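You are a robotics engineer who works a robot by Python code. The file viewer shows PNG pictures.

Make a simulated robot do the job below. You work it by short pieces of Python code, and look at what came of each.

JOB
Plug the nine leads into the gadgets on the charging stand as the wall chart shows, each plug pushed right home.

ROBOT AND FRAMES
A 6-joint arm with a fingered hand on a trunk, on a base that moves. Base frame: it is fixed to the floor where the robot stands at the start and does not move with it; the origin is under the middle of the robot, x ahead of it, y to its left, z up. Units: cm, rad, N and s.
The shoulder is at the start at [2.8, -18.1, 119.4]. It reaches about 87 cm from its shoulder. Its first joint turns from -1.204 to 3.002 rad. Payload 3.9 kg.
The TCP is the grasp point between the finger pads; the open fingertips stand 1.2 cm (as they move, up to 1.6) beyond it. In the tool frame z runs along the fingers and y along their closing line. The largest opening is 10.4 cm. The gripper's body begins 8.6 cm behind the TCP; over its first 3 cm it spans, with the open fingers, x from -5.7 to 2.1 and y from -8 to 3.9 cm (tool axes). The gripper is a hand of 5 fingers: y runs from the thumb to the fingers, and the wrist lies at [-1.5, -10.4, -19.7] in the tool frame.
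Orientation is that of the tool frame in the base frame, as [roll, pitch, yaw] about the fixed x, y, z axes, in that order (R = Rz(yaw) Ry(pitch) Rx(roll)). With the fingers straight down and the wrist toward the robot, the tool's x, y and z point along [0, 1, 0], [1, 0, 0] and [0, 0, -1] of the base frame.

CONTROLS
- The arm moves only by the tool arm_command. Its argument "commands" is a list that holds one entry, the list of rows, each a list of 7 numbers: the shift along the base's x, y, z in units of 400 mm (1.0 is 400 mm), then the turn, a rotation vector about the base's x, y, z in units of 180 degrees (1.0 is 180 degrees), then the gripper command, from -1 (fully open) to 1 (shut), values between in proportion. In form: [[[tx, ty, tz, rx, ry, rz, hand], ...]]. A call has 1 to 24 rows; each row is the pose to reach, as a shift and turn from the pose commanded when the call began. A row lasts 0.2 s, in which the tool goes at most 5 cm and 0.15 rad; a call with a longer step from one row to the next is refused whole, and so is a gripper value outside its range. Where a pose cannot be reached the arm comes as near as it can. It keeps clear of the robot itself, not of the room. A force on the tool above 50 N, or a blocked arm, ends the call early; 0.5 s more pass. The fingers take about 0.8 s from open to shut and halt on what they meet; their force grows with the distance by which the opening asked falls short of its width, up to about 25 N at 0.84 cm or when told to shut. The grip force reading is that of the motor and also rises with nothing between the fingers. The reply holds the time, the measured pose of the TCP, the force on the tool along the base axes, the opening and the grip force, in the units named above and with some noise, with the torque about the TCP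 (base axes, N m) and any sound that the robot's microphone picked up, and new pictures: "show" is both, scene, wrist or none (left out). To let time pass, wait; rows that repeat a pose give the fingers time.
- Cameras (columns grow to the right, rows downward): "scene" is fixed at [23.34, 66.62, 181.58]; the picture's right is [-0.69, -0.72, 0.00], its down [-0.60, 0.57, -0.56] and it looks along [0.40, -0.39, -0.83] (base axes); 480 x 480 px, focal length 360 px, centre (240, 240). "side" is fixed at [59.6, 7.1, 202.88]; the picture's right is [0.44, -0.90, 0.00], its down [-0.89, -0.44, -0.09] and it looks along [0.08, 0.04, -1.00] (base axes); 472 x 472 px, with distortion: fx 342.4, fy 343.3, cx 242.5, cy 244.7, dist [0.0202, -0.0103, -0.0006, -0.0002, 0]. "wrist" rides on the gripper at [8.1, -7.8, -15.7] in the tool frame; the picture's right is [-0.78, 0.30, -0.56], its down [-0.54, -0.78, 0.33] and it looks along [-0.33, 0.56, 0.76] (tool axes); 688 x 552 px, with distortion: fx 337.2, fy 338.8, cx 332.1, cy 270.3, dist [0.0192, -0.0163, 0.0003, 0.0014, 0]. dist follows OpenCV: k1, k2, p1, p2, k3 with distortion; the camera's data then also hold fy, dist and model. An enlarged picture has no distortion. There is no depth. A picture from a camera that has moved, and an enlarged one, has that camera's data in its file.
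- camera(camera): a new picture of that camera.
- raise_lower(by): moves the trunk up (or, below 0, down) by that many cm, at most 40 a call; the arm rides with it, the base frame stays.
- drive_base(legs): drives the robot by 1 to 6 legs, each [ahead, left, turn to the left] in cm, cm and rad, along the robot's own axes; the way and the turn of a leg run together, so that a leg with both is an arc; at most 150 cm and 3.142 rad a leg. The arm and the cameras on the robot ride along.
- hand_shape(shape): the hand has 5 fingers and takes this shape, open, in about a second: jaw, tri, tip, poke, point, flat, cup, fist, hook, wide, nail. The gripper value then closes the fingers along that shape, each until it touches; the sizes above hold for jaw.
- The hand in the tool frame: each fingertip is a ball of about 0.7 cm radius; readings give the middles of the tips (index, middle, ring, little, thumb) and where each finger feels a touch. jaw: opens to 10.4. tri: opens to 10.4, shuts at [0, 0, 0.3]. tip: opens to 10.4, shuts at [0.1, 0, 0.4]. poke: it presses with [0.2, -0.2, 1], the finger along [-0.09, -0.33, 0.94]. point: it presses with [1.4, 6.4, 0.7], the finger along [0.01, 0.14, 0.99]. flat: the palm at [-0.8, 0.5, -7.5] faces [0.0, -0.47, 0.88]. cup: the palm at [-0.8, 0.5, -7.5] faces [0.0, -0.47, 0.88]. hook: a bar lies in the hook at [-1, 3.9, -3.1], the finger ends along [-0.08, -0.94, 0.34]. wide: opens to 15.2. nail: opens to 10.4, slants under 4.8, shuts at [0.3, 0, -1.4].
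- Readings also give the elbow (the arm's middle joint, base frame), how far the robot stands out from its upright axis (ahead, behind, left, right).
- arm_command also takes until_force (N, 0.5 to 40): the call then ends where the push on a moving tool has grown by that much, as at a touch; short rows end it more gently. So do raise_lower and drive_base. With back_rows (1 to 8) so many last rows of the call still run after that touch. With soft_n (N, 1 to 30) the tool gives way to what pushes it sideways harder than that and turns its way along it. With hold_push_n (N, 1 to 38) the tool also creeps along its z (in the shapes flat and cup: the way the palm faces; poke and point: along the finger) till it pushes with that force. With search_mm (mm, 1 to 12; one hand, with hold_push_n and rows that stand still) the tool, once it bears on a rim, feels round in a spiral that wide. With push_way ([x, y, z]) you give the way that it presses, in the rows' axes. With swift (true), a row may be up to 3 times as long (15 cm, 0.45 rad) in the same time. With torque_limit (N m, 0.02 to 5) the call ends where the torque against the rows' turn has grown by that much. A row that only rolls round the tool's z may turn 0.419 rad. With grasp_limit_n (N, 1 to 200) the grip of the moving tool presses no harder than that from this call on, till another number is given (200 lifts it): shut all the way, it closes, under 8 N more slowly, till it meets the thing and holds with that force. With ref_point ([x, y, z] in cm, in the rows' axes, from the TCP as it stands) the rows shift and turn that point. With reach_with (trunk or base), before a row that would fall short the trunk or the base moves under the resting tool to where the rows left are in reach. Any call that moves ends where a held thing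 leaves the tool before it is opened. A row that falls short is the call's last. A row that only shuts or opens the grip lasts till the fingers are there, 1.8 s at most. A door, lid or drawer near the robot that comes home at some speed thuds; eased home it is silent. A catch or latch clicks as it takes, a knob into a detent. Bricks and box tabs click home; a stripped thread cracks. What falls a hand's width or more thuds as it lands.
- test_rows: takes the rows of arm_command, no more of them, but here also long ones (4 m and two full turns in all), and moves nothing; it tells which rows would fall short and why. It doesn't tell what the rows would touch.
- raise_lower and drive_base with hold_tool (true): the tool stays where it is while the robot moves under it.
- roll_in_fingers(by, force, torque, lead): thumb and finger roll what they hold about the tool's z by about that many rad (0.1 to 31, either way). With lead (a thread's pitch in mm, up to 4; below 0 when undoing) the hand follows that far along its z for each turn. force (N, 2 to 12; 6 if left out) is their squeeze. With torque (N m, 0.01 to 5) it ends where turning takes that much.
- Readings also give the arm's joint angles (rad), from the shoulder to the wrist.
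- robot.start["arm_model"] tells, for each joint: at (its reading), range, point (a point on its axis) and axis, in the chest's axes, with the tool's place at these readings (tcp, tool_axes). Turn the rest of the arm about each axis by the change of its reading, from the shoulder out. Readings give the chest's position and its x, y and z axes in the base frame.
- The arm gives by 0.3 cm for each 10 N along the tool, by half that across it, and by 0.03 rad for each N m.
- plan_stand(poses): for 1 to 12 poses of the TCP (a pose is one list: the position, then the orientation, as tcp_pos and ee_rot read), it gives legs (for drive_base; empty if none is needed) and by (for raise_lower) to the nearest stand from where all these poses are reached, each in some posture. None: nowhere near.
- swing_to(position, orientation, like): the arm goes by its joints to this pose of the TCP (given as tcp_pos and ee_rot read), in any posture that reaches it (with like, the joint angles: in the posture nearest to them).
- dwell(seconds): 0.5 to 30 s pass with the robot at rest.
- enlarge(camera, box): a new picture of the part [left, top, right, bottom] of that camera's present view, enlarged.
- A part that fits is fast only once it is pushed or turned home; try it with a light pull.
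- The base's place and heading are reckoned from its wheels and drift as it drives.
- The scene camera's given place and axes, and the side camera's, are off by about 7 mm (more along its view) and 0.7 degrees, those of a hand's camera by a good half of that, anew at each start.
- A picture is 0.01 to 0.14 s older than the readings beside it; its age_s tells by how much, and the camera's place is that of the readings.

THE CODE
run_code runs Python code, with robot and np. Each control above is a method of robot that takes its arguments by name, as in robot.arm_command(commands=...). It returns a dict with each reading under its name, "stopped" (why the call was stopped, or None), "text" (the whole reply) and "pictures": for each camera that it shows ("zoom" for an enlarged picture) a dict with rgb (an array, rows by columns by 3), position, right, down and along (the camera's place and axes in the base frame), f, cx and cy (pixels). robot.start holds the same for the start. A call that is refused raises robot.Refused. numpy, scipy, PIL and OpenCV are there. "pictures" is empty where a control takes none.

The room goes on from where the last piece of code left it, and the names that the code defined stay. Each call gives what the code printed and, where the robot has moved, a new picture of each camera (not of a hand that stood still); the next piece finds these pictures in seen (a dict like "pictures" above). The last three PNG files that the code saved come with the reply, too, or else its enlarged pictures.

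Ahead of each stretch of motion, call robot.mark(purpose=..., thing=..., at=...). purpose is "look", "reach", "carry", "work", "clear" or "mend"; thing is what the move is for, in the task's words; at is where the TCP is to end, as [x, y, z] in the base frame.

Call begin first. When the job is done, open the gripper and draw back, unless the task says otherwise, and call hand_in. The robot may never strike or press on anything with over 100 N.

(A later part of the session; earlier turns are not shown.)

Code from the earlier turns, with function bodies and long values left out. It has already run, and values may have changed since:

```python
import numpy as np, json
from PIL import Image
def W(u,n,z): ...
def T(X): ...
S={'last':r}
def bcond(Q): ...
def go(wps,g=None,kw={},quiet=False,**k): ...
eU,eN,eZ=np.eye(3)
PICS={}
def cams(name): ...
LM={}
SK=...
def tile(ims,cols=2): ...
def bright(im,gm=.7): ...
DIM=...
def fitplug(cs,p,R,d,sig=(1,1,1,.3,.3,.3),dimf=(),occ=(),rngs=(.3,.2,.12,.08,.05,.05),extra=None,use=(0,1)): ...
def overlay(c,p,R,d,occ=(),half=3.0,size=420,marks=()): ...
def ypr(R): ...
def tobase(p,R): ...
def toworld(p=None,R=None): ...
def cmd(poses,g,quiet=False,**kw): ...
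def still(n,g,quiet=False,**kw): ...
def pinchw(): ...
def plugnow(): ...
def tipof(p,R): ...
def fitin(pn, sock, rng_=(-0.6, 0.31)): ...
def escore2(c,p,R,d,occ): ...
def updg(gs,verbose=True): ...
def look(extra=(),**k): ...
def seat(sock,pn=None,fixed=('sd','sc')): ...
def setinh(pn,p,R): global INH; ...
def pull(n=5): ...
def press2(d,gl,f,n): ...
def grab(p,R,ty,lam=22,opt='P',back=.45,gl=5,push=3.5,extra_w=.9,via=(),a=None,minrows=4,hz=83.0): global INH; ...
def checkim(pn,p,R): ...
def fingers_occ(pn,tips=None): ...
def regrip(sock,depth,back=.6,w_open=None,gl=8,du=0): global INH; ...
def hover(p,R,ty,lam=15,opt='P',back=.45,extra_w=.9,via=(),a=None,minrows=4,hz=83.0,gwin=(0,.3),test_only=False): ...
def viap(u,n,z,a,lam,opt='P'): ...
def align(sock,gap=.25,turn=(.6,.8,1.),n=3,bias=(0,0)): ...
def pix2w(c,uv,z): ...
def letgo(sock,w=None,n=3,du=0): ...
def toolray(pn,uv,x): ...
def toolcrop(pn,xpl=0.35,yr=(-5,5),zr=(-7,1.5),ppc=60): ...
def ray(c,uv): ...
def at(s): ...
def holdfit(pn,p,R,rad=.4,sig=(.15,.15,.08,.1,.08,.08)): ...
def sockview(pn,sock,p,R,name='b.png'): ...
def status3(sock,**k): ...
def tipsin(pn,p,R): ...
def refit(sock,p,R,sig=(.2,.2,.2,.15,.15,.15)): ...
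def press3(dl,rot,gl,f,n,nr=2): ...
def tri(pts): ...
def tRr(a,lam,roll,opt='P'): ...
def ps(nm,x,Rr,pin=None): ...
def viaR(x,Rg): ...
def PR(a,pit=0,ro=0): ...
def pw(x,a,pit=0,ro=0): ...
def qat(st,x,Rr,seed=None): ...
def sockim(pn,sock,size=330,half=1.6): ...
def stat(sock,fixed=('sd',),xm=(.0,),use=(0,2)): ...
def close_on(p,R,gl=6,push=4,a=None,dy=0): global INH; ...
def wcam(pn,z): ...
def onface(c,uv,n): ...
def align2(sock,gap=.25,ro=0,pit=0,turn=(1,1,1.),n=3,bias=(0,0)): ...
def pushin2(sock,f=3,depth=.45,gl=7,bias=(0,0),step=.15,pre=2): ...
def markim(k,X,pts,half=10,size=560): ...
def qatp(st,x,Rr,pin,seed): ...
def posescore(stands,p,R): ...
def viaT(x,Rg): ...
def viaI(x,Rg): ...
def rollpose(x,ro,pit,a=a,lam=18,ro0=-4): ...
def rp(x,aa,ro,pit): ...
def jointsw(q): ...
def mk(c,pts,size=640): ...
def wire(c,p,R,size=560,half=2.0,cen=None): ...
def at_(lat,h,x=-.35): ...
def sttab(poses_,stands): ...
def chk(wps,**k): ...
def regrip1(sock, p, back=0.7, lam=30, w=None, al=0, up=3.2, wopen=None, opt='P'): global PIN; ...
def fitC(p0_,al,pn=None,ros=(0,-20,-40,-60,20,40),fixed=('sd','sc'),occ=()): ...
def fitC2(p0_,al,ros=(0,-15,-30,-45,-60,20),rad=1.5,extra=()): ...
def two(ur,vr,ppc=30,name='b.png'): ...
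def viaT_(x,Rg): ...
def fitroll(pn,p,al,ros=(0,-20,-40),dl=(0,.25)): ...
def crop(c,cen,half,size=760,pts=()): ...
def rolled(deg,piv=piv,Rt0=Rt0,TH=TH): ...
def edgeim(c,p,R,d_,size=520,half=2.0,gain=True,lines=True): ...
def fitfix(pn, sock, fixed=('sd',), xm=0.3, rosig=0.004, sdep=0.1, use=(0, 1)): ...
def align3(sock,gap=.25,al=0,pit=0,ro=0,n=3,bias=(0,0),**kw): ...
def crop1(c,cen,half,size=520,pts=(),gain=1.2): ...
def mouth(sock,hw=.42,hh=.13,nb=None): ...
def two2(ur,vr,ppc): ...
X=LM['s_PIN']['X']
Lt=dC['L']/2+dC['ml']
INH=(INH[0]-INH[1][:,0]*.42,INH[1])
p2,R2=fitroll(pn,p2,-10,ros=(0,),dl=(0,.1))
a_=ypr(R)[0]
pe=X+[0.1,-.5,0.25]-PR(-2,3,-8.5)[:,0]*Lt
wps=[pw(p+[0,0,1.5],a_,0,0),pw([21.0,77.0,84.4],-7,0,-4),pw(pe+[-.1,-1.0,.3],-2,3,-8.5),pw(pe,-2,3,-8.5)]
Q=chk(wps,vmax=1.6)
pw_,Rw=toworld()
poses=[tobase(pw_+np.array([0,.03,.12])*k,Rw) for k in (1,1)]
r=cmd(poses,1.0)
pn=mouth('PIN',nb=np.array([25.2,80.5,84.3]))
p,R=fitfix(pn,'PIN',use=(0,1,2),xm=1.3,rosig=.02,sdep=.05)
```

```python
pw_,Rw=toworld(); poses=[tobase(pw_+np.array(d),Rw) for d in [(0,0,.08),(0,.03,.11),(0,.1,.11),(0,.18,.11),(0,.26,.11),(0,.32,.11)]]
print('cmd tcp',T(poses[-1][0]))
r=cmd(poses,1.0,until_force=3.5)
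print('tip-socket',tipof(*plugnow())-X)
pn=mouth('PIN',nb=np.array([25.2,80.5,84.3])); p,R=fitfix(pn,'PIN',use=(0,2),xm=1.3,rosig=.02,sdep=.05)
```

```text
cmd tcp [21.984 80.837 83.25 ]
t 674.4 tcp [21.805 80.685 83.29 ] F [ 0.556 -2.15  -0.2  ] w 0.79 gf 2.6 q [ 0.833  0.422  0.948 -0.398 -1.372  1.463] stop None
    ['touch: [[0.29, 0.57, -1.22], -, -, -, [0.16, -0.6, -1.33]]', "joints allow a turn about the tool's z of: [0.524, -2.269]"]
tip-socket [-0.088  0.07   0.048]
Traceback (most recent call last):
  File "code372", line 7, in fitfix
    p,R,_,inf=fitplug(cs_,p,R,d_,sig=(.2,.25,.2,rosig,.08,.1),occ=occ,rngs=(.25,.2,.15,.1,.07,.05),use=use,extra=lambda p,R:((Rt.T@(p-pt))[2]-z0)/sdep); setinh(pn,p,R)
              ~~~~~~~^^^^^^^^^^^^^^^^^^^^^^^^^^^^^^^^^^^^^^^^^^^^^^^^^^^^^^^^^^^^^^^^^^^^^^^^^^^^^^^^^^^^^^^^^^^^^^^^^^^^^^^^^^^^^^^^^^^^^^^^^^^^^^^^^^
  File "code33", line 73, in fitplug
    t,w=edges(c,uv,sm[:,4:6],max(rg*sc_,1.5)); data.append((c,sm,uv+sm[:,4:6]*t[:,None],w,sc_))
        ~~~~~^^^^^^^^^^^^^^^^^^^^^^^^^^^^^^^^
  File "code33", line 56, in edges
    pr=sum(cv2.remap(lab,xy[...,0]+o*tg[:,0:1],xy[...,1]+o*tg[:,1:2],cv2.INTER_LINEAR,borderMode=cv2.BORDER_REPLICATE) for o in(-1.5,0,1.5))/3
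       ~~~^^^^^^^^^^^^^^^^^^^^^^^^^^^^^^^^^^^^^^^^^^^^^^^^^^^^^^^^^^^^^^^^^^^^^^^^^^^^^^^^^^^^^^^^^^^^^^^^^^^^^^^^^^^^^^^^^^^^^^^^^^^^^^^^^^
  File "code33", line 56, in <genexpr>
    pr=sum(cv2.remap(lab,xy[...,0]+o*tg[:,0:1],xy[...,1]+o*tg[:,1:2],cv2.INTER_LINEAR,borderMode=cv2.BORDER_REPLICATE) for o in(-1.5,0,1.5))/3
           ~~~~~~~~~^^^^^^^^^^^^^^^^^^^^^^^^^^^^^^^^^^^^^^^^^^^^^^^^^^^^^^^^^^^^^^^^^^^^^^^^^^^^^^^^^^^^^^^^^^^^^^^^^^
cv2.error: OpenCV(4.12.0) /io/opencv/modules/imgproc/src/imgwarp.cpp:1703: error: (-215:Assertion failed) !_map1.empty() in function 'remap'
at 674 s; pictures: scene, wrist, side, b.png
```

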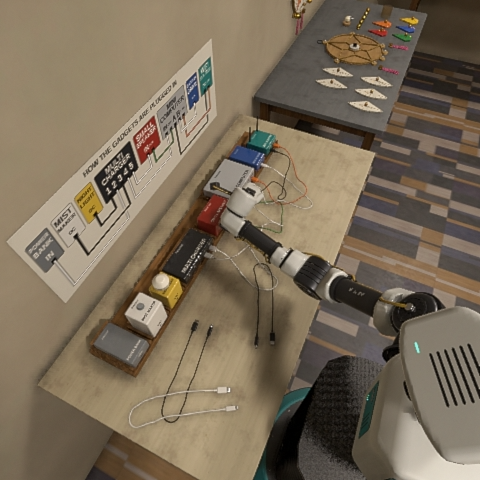

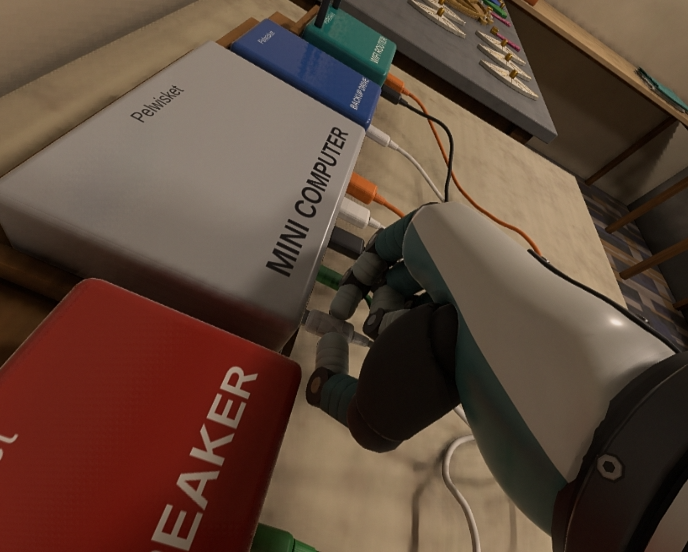

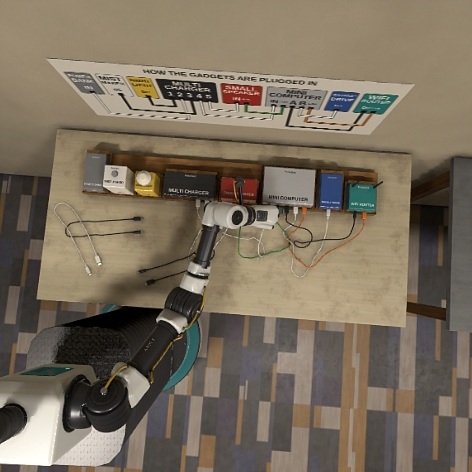

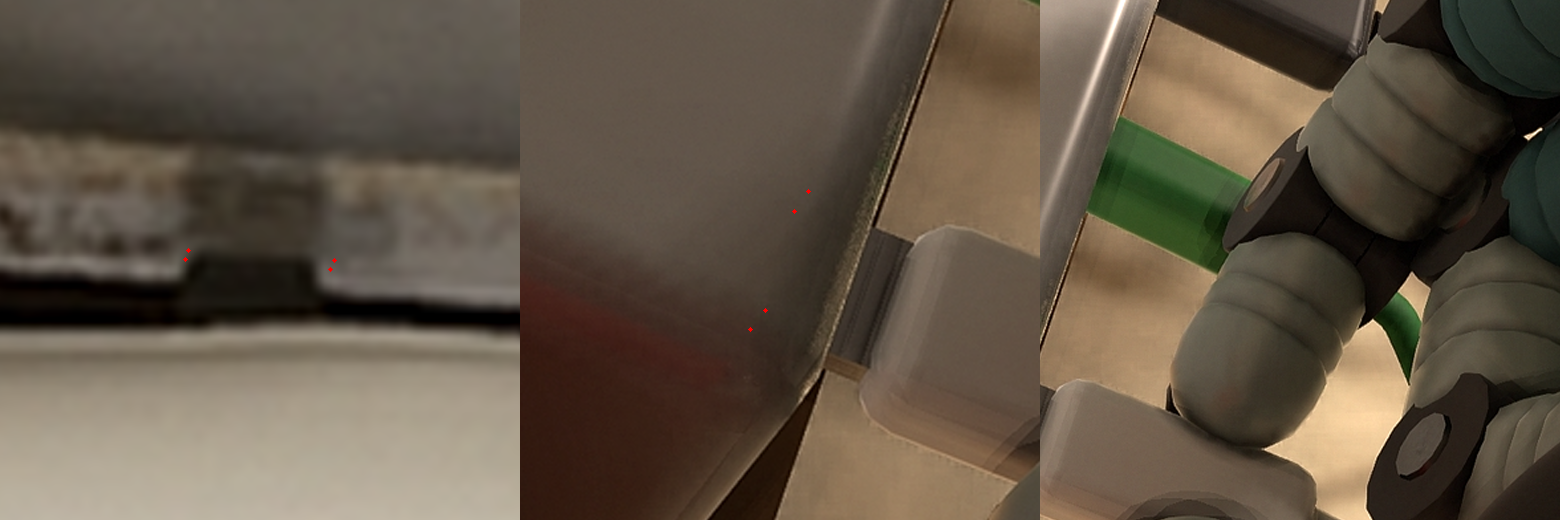

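```python
p,R=fitfix(pn,'PIN',use=(0,2),fixed=(),rosig=.02,sdep=.02)
```

```text
plug [22.14  81.176 84.363] [-0.6 -6.6 -6.5] [0.82] inhand [ 0.399 -0.006 -1.073] tips [-0.355 -1.1    0.385 -0.444  1.233  0.47 ] tip-socket [-0.014 -0.018 -0.115]
at 674 s; pictures: a.png
```

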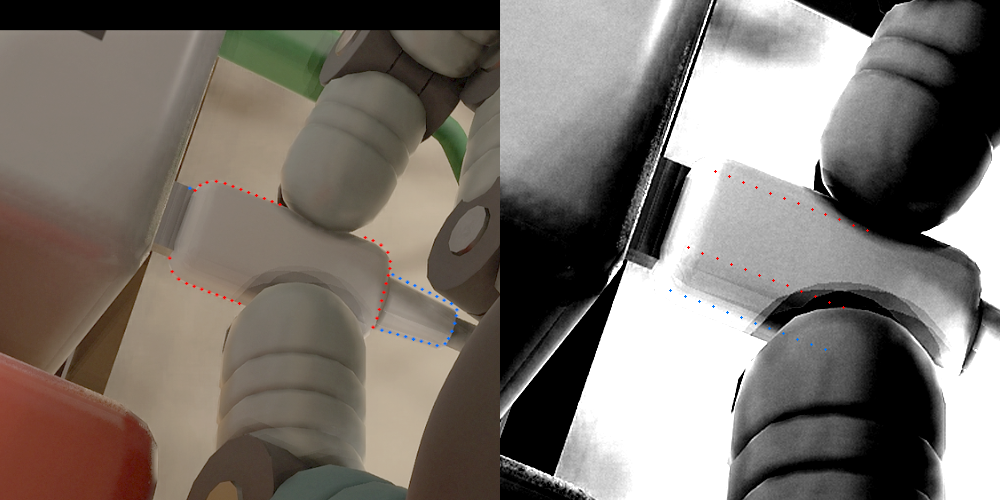

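```python
pw_,Rw=toworld(); poses=[tobase(pw_+np.array(d),Rw) for d in [(0,-.2,0),(.1,-.3,0),(.1,-.3,0),(.1,-.2,0),(.1,-.1,0),(.1,0,0),(.1,.08,0),(.1,.16,0)]]
print('cmd tcp',T(poses[-1][0]))
r=cmd(poses,1.0)
print('tip-socket',tipof(*plugnow())-X)
pn=mouth('PIN',nb=np.array([25.2,80.5,84.3])); p,R=fitfix(pn,'PIN',use=(0,2),fixed=(),rosig=.02,sdep=.02)
```

```text
cmd tcp [21.904 80.845 83.29 ]
t 676.5 tcp [21.841 80.832 83.18 ] F [-0.237 -2.806  0.8  ] w 0.85 gf 5.7 q [ 0.84   0.419  0.935 -0.401 -1.365  1.464] stop None
    ['touch: [[0.12, 0.6, -1.2], -, -, -, [0.22, -0.72, -1.38]]', "joints allow a turn about the tool's z of: [0.524, -2.269]"]
tip-socket [ 0.021  0.127 -0.22 ]
plug [22.139 81.254 84.386] [-3.6 -7.4 -6.8] [0.84] inhand [ 0.336 -0.021 -1.077] tips [-0.249 -1.128  0.398 -0.375  1.319  0.573] tip-socket [ 0.086  0.053 -0.119]
at 677 s; pictures: scene, wrist, side, b.png, a.png
```

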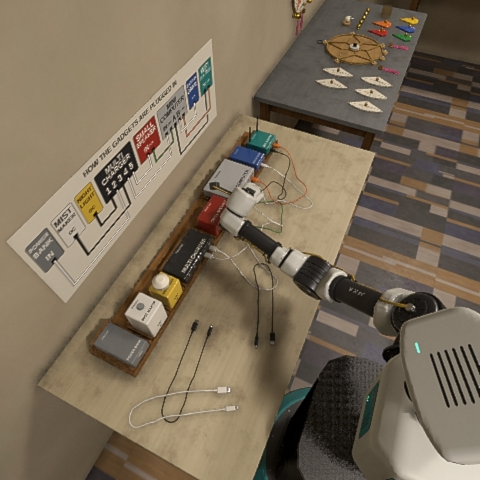

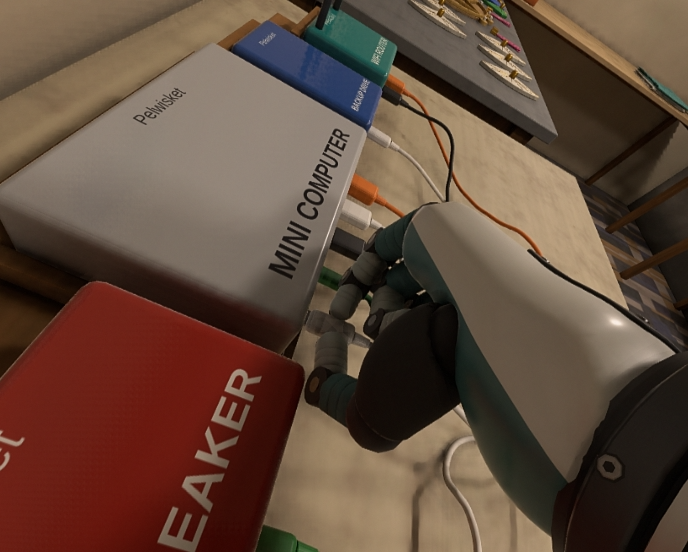

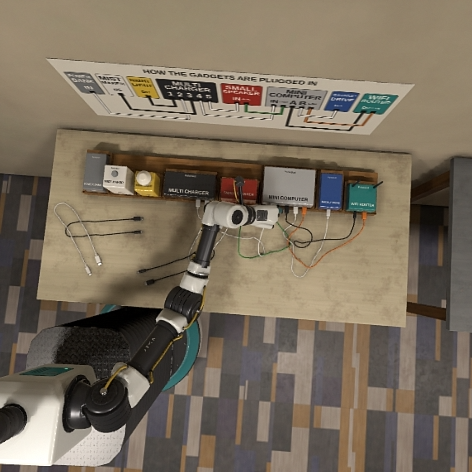

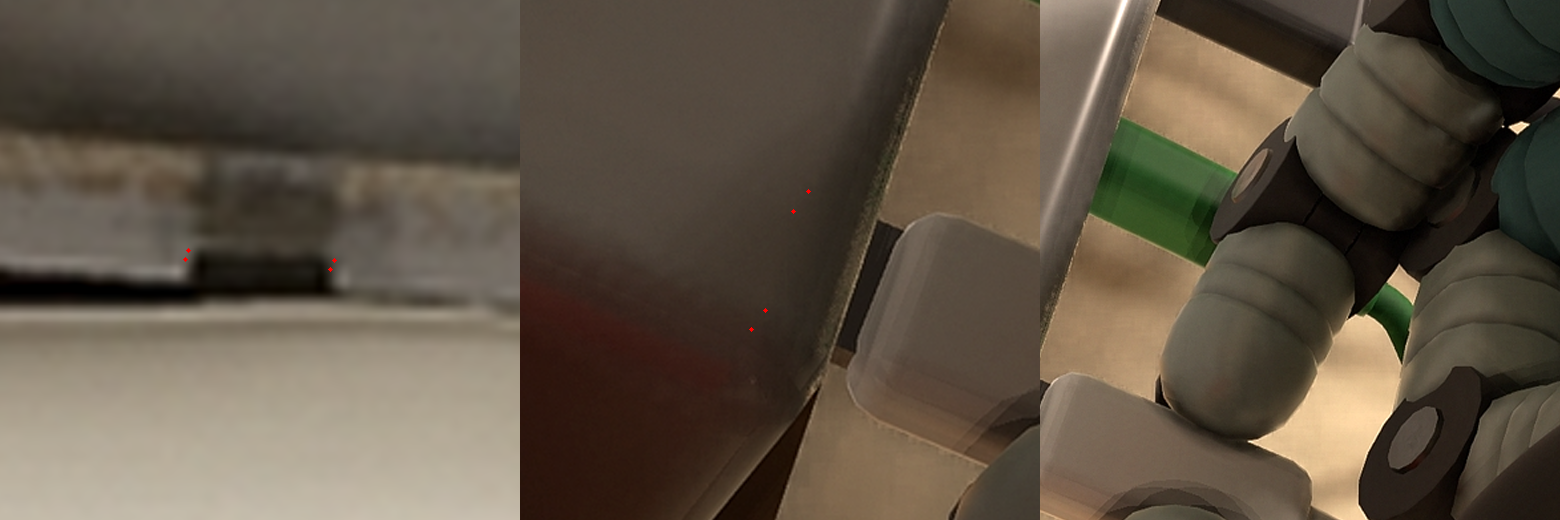

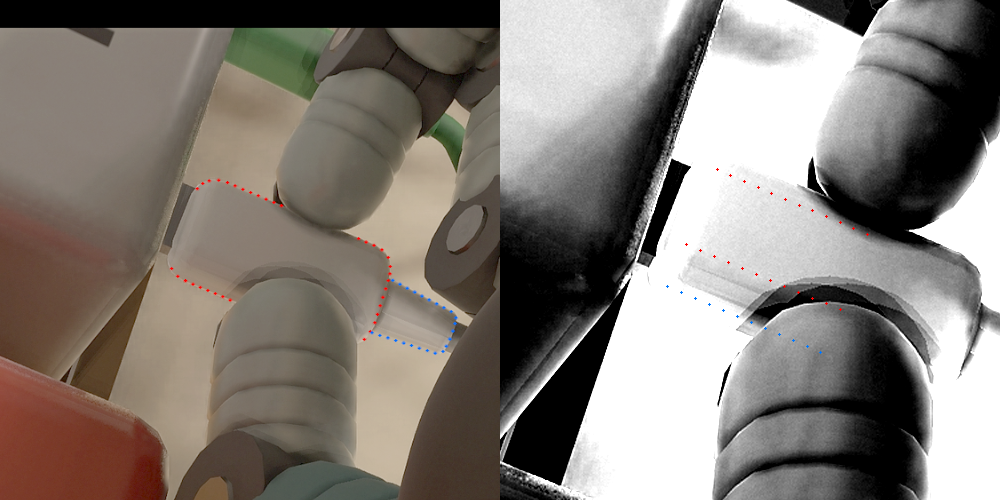

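```python
pw_,Rw=toworld(); poses=[tobase(pw_+np.array(d),Rw) for d in [(0.02,0,-.06),(0.04,.05,-.11),(0.05,.15,-.13),(0.06,.25,-.13),(0.06,.35,-.13),(0.06,.45,-.13),(0.06,.45,-.13)]]
print('cmd tcp',T(poses[-1][0]))
r=cmd(poses,1.0,grasp_limit_n=12)
print('tip-socket',tipof(*plugnow())-X)
pn=mouth('PIN',nb=np.array([25.2,80.5,84.3])); INH=(INH[0]-INH[1][:,0]*.1,INH[1]); p,R=fitfix(pn,'PIN',use=(0,2),fixed=(),rosig=.04,sdep=.1)
```

```text
cmd tcp [21.898 81.282 83.05 ]
t 678.3 tcp [22.126 81.15  83.19 ] F [ 0.01  -7.948 -0.2  ] w 0.82 gf 11.5 q [ 0.862  0.417  0.895 -0.41  -1.346  1.468] stop None
    ['touch: [[0.12, 0.6, -0.92], -, -, -, [0.03, -0.57, -1.14]]', "joints allow a turn about the tool's z of: [0.524, -2.269]"]
tip-socket [ 0.375  0.371 -0.112]
plug [22.34  81.435 84.324] [ 1.4 -6.5 -5.8] [0.74] inhand [ 0.187 -0.035 -1.09 ] tips [-0.021 -1.143  0.574 -0.13   1.158  0.571] tip-socket [ 0.116  0.24  -0.15 ]
at 678 s; pictures: scene, wrist, side, b.png, a.png
```

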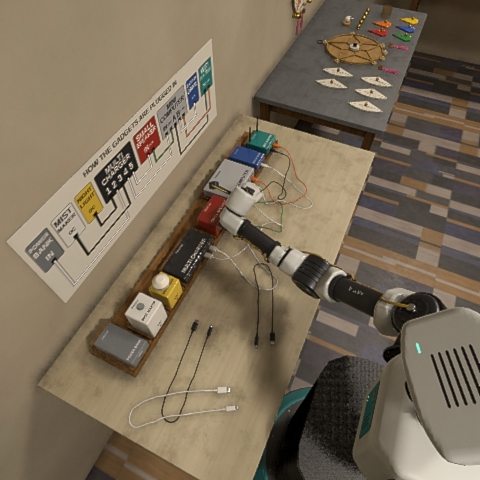

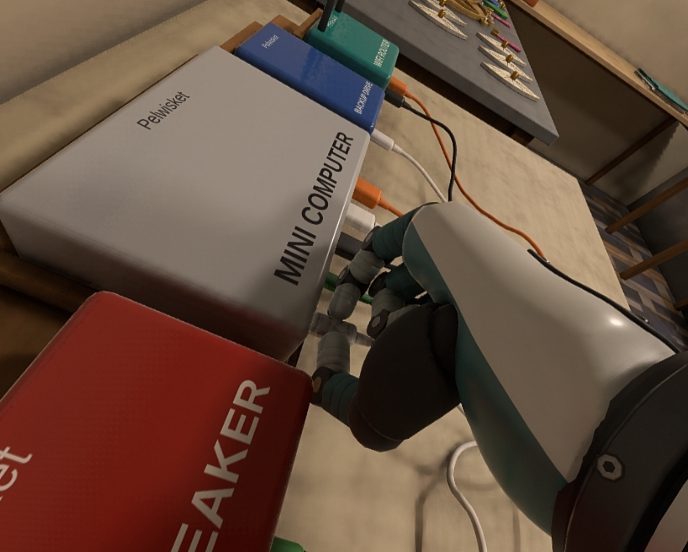

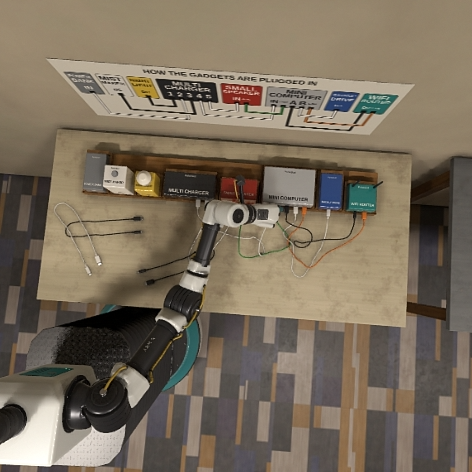

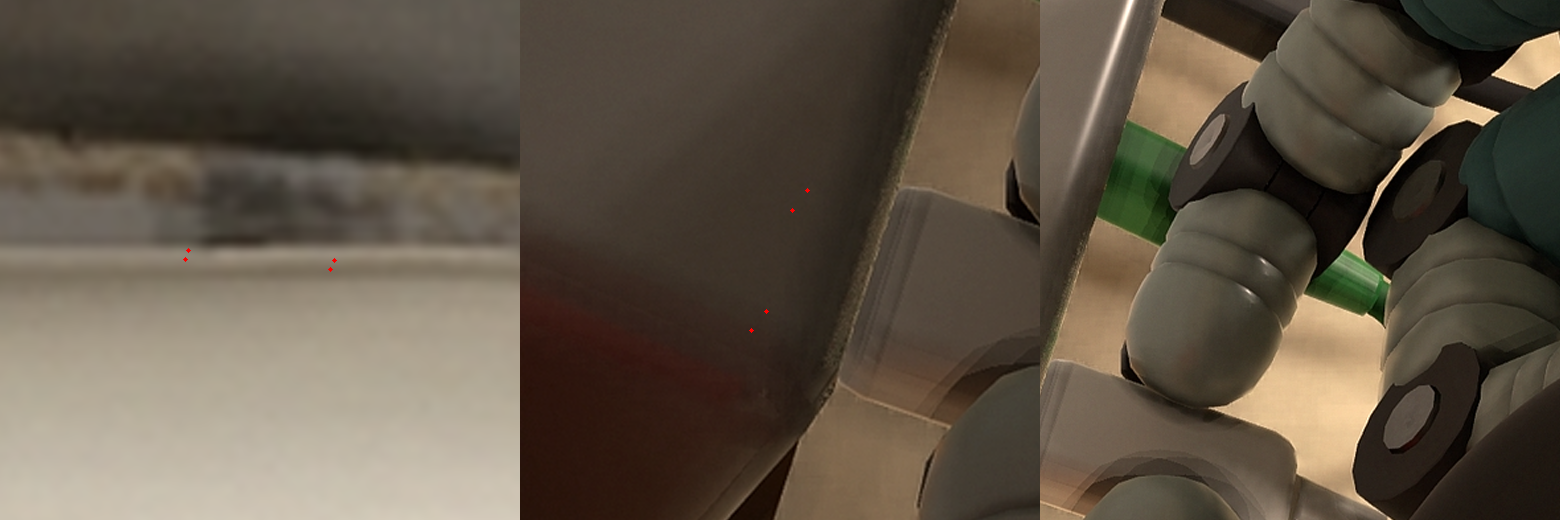

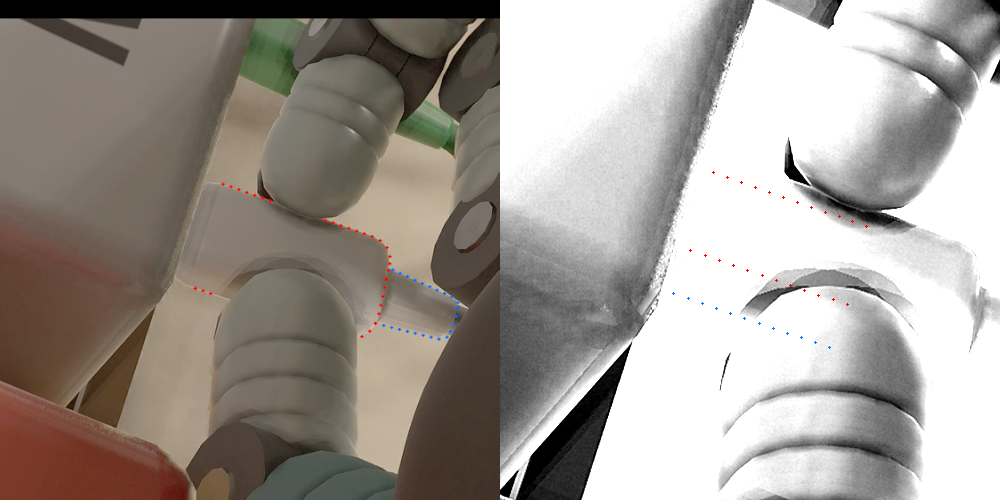

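```python
r=press2((-.1,-.06),17,11,7)
pn=look(verbose=False); INH=(INH[0]-INH[1][:,0]*.15,INH[1]); p,R=fitfix(pn,'PIN',use=(0,2),fixed=(),rosig=.04,sdep=.1)
```

```text
t 680.1 tcp [22.021 81.513 83.18 ] F [ 0.199 -6.089  0.9  ] mean [-0.634 -9.049  2.11 ] gf 16.8 tips [0.3, 1.11, -1.28] [0.23, -1.17, -1.5] [] None
plug [22.214 81.555 84.269] [-0.2 -1.1 -5.4] [0.83] inhand [-0.029 -0.075 -1.136] tips [ 0.169 -1.172  0.426  0.099  1.114  0.579] tip-socket [ 0.045  0.374 -0.021]
at 680 s; pictures: scene, wrist, side, a.png
```

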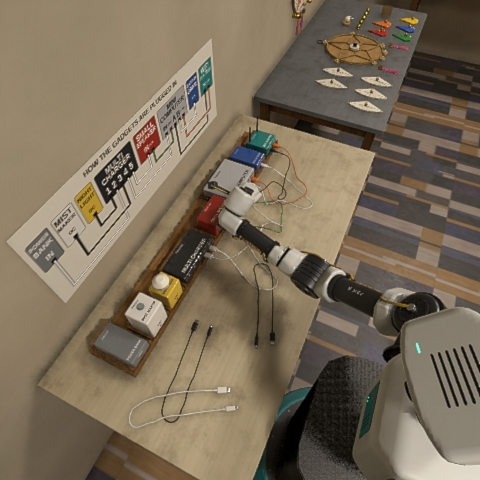

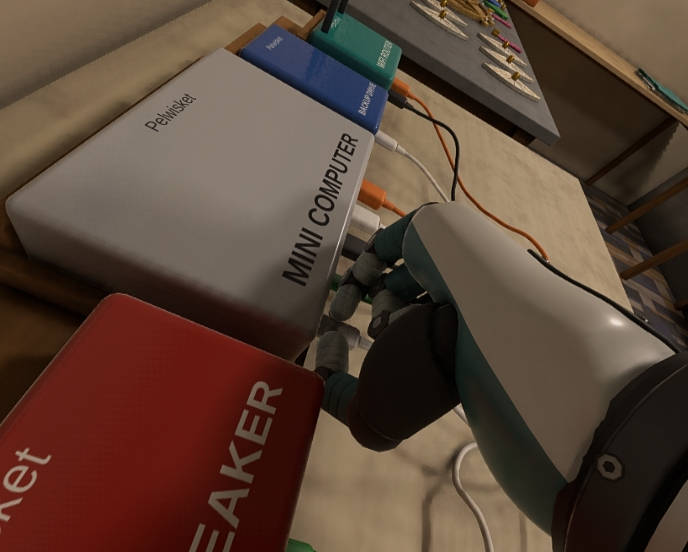

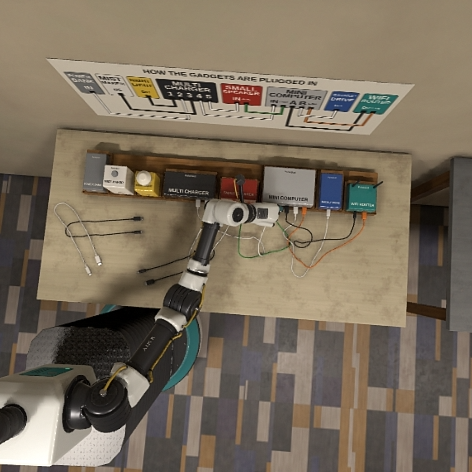

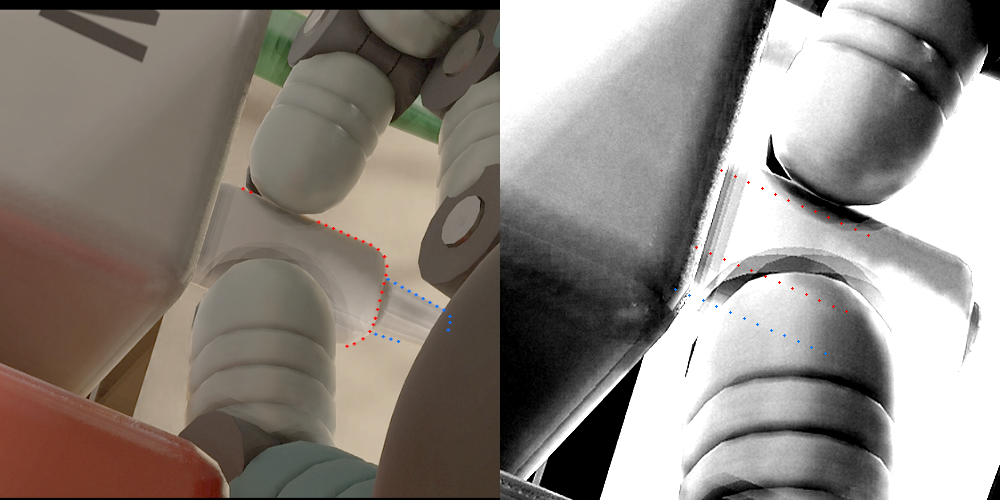

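```python
robot.mark(purpose='reach',thing='white lead, small plug in the PC IN socket (regrip to press home)',at=list(W(22.15,80.8,84.3)))
r=regrip1('PIN',p,w=1.5)
updg(['PC'],False); pn=look(verbose=False); pp,RR=fitin(pn,'PIN',(0.1,0.7)) if False else (None,None)
```

```text
centre by [0.1 0.  0. ]
w 1.49 [22.309 80.845 85.707]
at 688 s; pictures: scene, wrist, side, 2786_zoom.png, 2787_zoom.png, 2788_zoom.png
```

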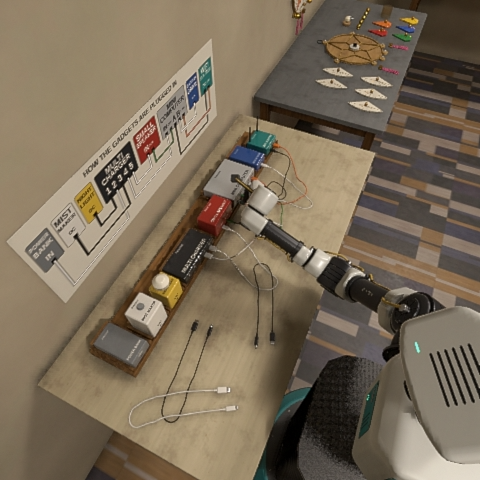

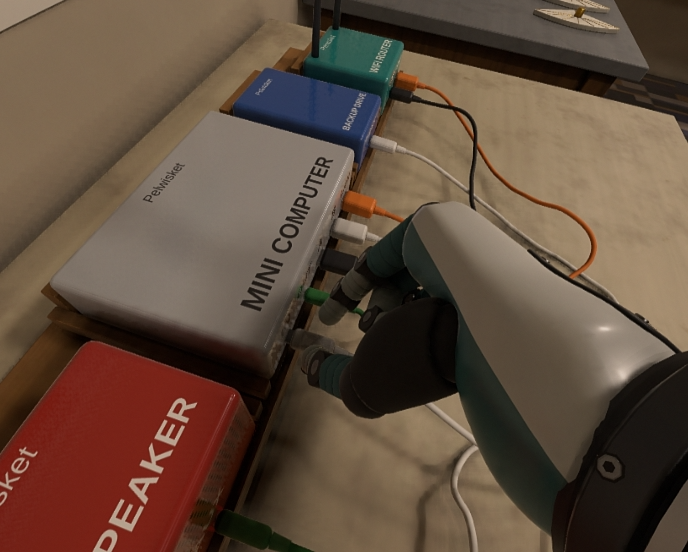

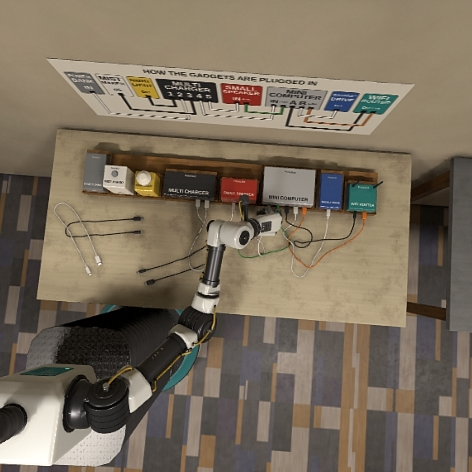

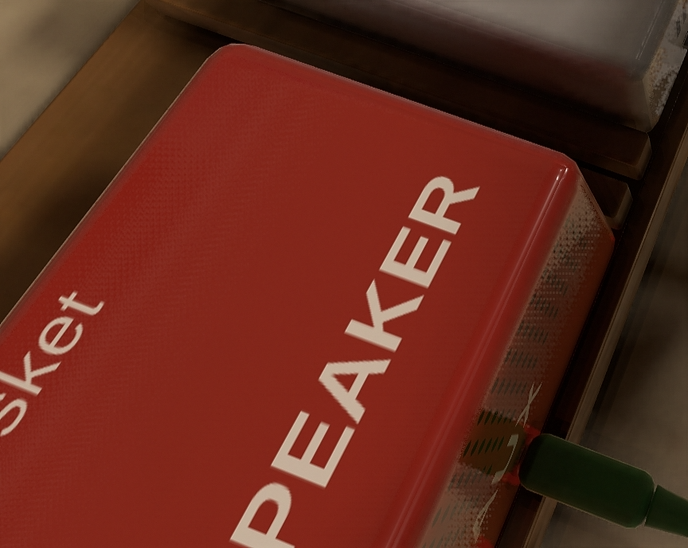

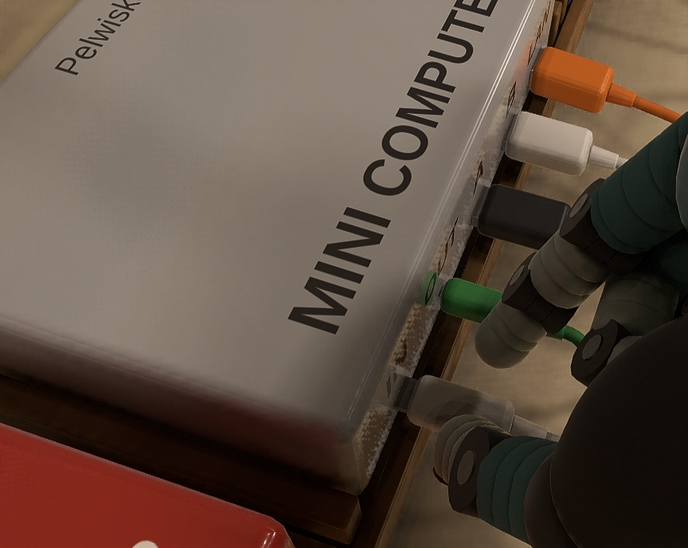

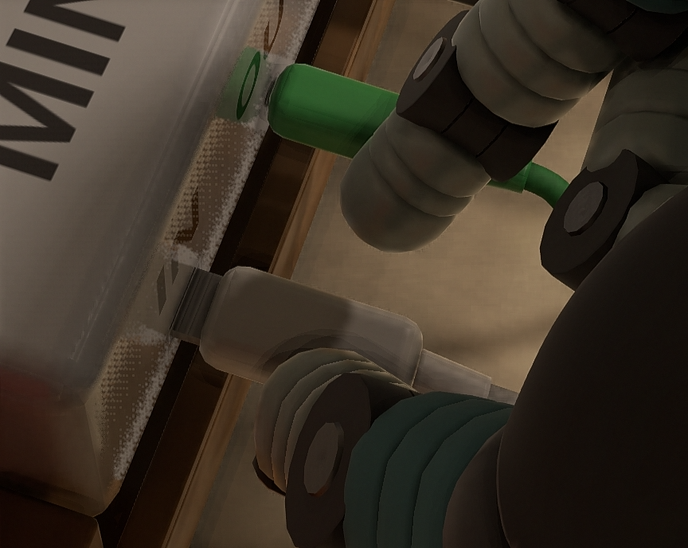

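```python
def parked(pn,sock,depth=.35,als=(-9,-6,-3,0,3,6,9)):
    d=DIM[SK[sock]]; X=LM['s_'+sock]['X']; c=cams(pn)[PICS[pn]['pinch']]; occ=fingers_occ(pn); Lt=d['L']/2+d['ml']; res_=[]
    for a in als:
        for dp in (depth-.15,depth,depth+.15):
            R=PR(a,-2,0); p=X+eN*dp-R[:,0]*Lt
            p,R,_,inf=fitplug([c],p,R,d,sig=(.15,.15,.1,.05,.06,.08),occ=occ,rngs=(.15,.1,.07,.05),use=(0,1,2),extra=lambda p,R:(tipof(p,R)[2]-X[2])/.05); res_.append((escore2(c,p,R,d,occ),p,R,inf['inl']))
    e,p,R,inl=max(res_,key=lambda t:t[0]); print('parked',round(e,2),p,ypr(R),inl,'tip-socket',tipof(p,R)-X,'tips',tipsin(pn,p,R))
    Image.fromarray(bright(overlay(c,p,R,d,occ,size=560,half=3))).save('a.png'); return p,R
p,R=parked(pn,'PIN'); print(S['last']['fingertips'])
```

```text
parked 3.71 [22.248 81.53  84.23 ] [ 0.7  0.9 -0.3] [0.92] tip-socket [0.014 0.34  0.01 ] tips [-0.445 -1.416  1.574 -0.481  1.464  1.645]
[[0.13, 1.33, 0.35], [-0.98, -0.27, -4.7], [-2.54, -0.72, -5.49], [-3.68, -0.79, -6.22], [0.1, -1.55, 0.27]]
at 688 s; pictures: a.png
```

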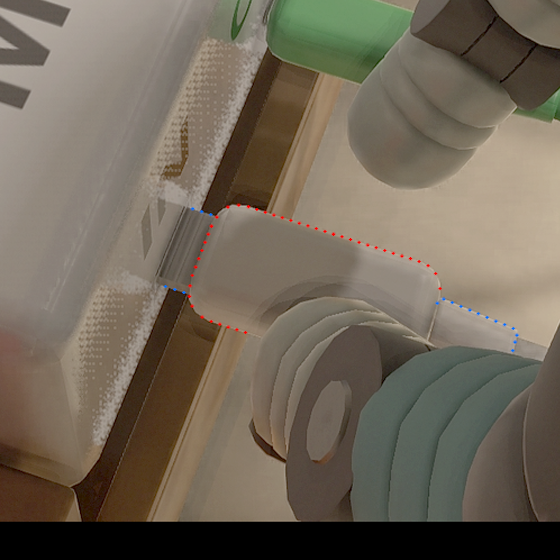

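```python
def lowerclose(pn,p,R,back=.7,gl=8,dz=0.,f=3.5,lat=0.):
    q=tipsin(pn,p,R).reshape(2,3).mean(0); e=R@(np.array([-back,0,dz])-q); pw_,Rw=toworld(); print('shift',e)
    poses=[tobase(pw_+np.array([e[0]*min(1,i/2)+lat*max(0,i-3)/3,e[1]*min(1,i/2),e[2]*i/6]),Rw) for i in range(1,7)]
    r=cmd(poses,S['g'],until_force=f)
    if r['stopped']: return r
    return still(2,1.0,grasp_limit_n=gl)
r=lowerclose(pn,p,R)
pn=look(verbose=False); p,R=parked(pn,'PIN',als=(-3,0,3))
```

```text
shift [ 0.036 -0.212 -1.613]
t 689.9 tcp [21.955 80.272 84.41 ] F [-0.738  1.684  0.2  ] w 1.51 gf 0.0 q [ 0.599  0.552  1.285 -0.115 -1.279  1.637] stop None
    ["joints allow a turn about the tool's z of: [1.222, -1.396]"]
t 691.3 tcp [22.036 80.23  84.45 ] F [ 0.997 -1.57  -0.9  ] w 0.88 gf 8.1 q [ 0.6    0.552  1.281 -0.115 -1.279  1.637] stop None
    ['mean force: [-0.16, -0.47, 0.02]', 'touch: [[0.08, 0.54, 0.44], -, -, -, [0.02, -0.79, 0.31]]', "joints allow a turn about the tool's z of: [1.222, -1.396]"]
parked 3.73 [22.23  81.527 84.222] [ 0.   1.3 -0.2] [0.96] tip-socket [0.019 0.336 0.016] tips [-0.662 -1.16   0.136 -0.813  1.159  0.184]
at 691 s; pictures: scene, wrist, side, a.png
```

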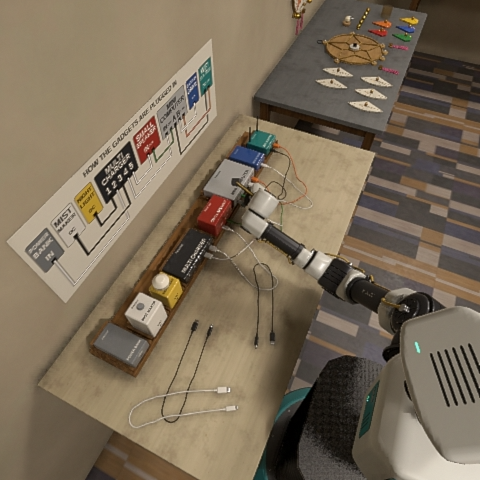

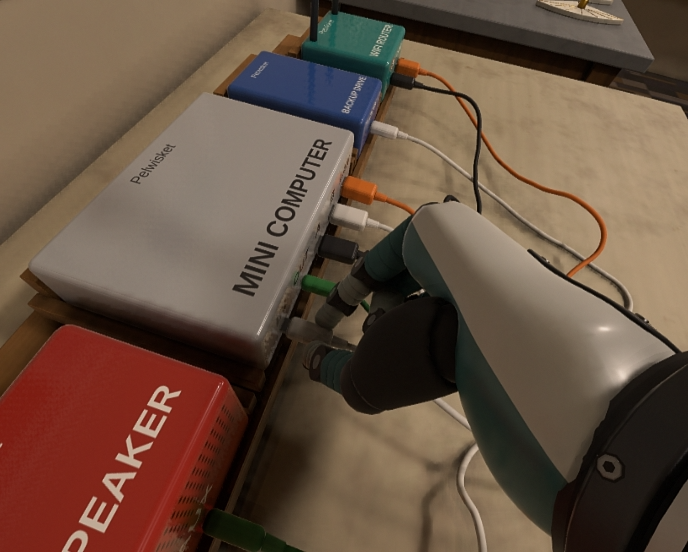

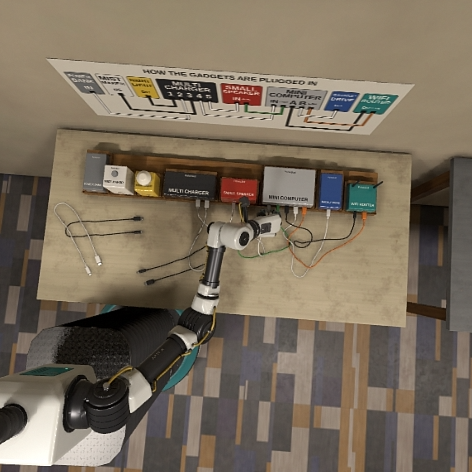

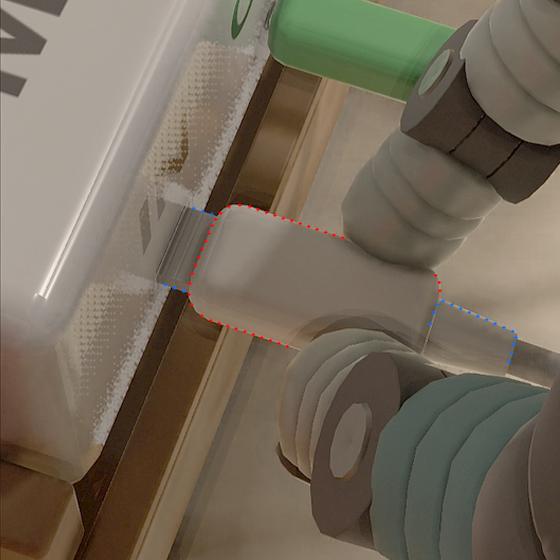

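```python
robot.mark(purpose='work',thing='white lead, small plug: press home in the PC IN socket',at=list(W(22.1,81.0,84.4)))
r=press2((-.07,-.03),20,16,10)
pn=look(verbose=False); p,R=parked(pn,'PIN',depth=.62,als=(-3,0,3))
```

```text
t 693.6 tcp [22.093 80.98  84.36 ] F [ -0.131 -13.26    2.3  ] mean [  1.758 -10.842   1.4  ] gf 20.2 tips [0.07, 0.94, 0.35] [-0.32, -1.09, 0.15] ['heard: snap'] None
parked 3.71 [22.335 81.842 84.239] [4.4 0.4 0.1] [0.92] tip-socket [-0.027  0.646  0.003] tips [-0.43  -1.006  0.137 -0.702  1.053  0.108]
at 694 s; pictures: scene, wrist, side, a.png
```

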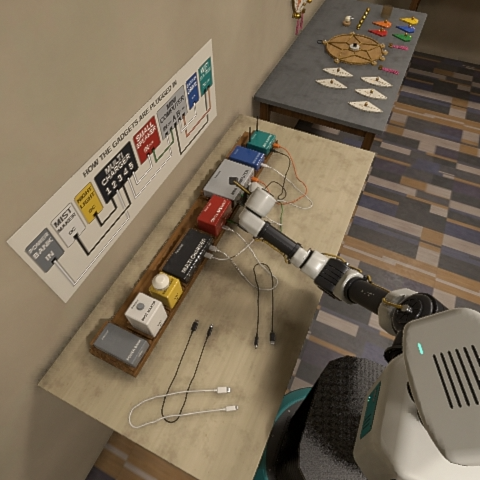

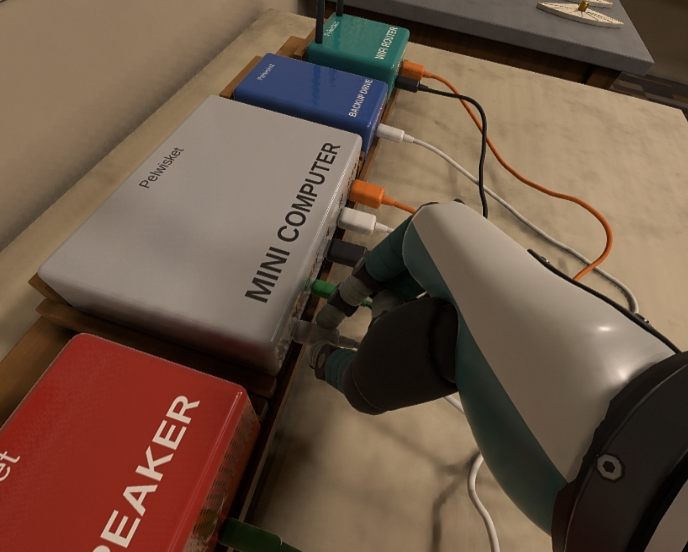

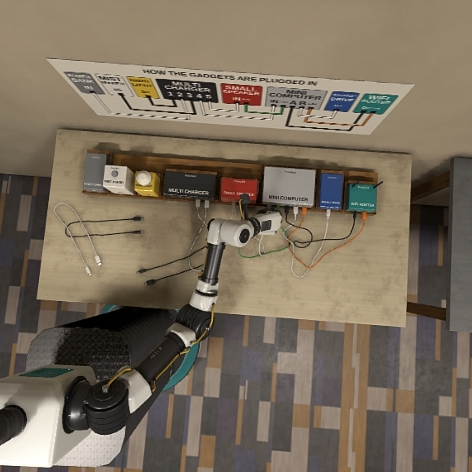

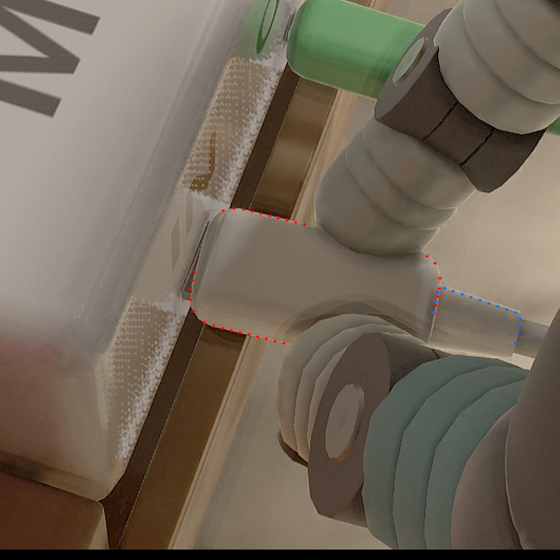

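```python
r=pull(); print(T(r['mean force']) if 'mean force' in r else None)
pn=look(verbose=False); p,R=parked(pn,'PIN',depth=.62,als=(-3,0,3))
if tipof(p,R)[1]-LM['s_PIN']['X'][1]>.58:
    robot.mark(purpose='clear',thing='white lead, small plug in the PC IN socket',at=list(W(22.1,78.5,88)))
    letgo('PIN',w=1.6)
    x0=pinchw(); _,Rw=toworld()
    r=go([viaR(x0+[0,-.2,1.8],Rw),viaR(x0+[-.5,-3.5,4.5],Rw)],S['g'],minrows=3)
    updg(['PC','SP']); pn=look(extra=[LM['s_OUT']['X']-eN*1.2,LM['s_PIN']['X']-eN*1.2],verbose=False)
    ims=seat('PIN',pn)+seat('OUT',pn); Image.fromarray(tile(ims,len(ims)//2)).save('b.png')
```

```text
t 695.2 tcp [21.834 80.319 84.3  ] F [-0.42   3.599  0.2  ] w 0.76 gf 9.4 q [ 0.593  0.552  1.29  -0.113 -1.279  1.639] stop None
    ['mean force: [-2.2, -0.75, 0.83]', 'touch: [[0.21, 0.59, 0.39], -, -, -, [0.46, -0.69, 0.28]]', "joints allow a turn about the tool's z of: [1.222, -1.396]"]
[-0.101 -2.322  0.83 ]
parked 3.99 [22.095 81.832 84.203] [-4.   1.9  0.2] [0.92] tip-socket [0.024 0.635 0.017] tips [-0.902 -1.031  0.08  -0.793  1.144  0.294]
centre by [0.16 0.   0.  ]
t 698.0 tcp [21.488 76.793 88.8  ] F [-0.032 -0.632 -0.1  ] w 1.56 gf 0.0 q [ 0.497  0.658  1.539 -0.007 -1.454  1.667] stop None
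    ["joints allow a turn about the tool's z of: [1.745, -1.396]"]
PC shift [0.017 0.098] turn 0.04 deg 4
SP shift [ 0.095 -0.095] turn 0.07 deg 3
PIN gap 0.03 off [-0.018 -0.09 ] [-1.8  1.3  0.5] [0.66, 0.75, 0.9]
OUT gap 0.05 off [ 0.066 -0.047] [-0.1 -1.2  0.2] [0.75, 0.64, 0.52]
at 698 s; pictures: scene, wrist, side, a.png, b.png
```

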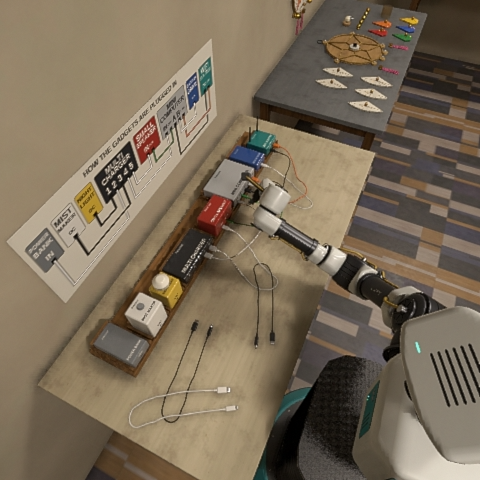

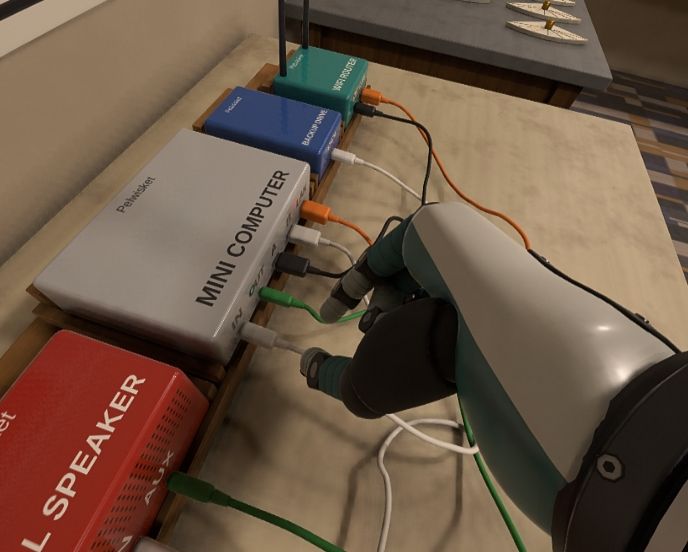

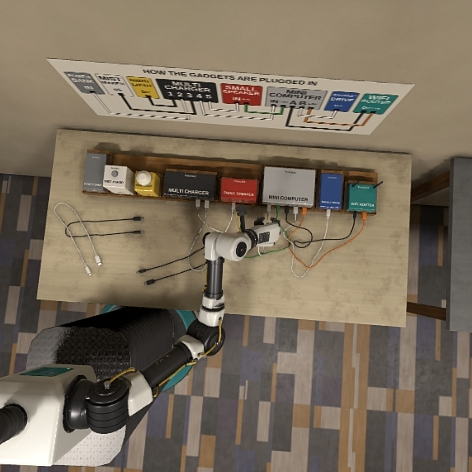

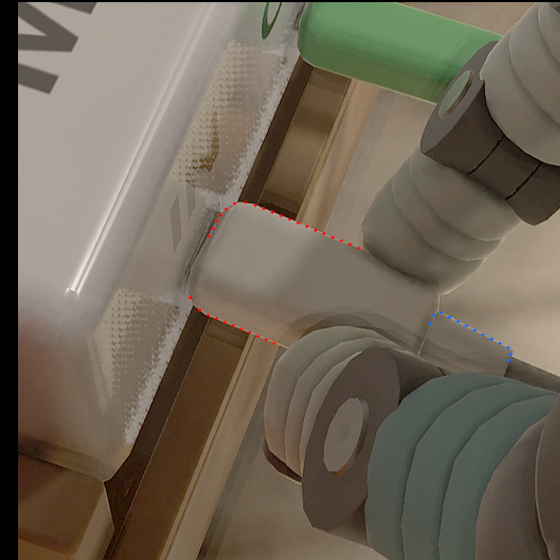

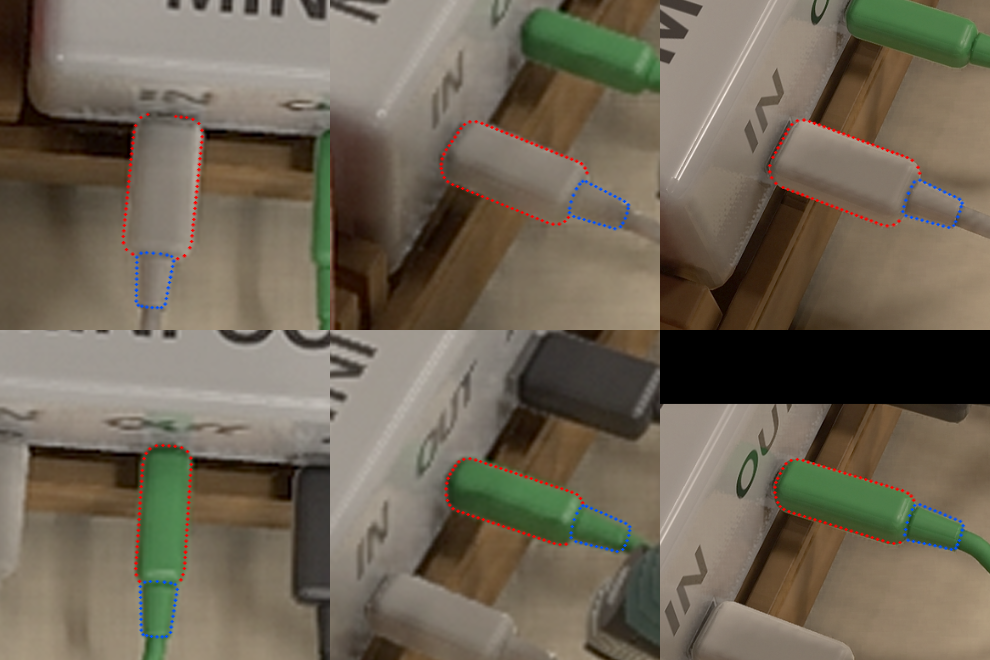

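```python
two((-26,14),(84,44),22,name='b.png')
two((-52,-16),(84,44),22,name='c.png')
```

```text
at 698 s; pictures: b.png, c.png
```

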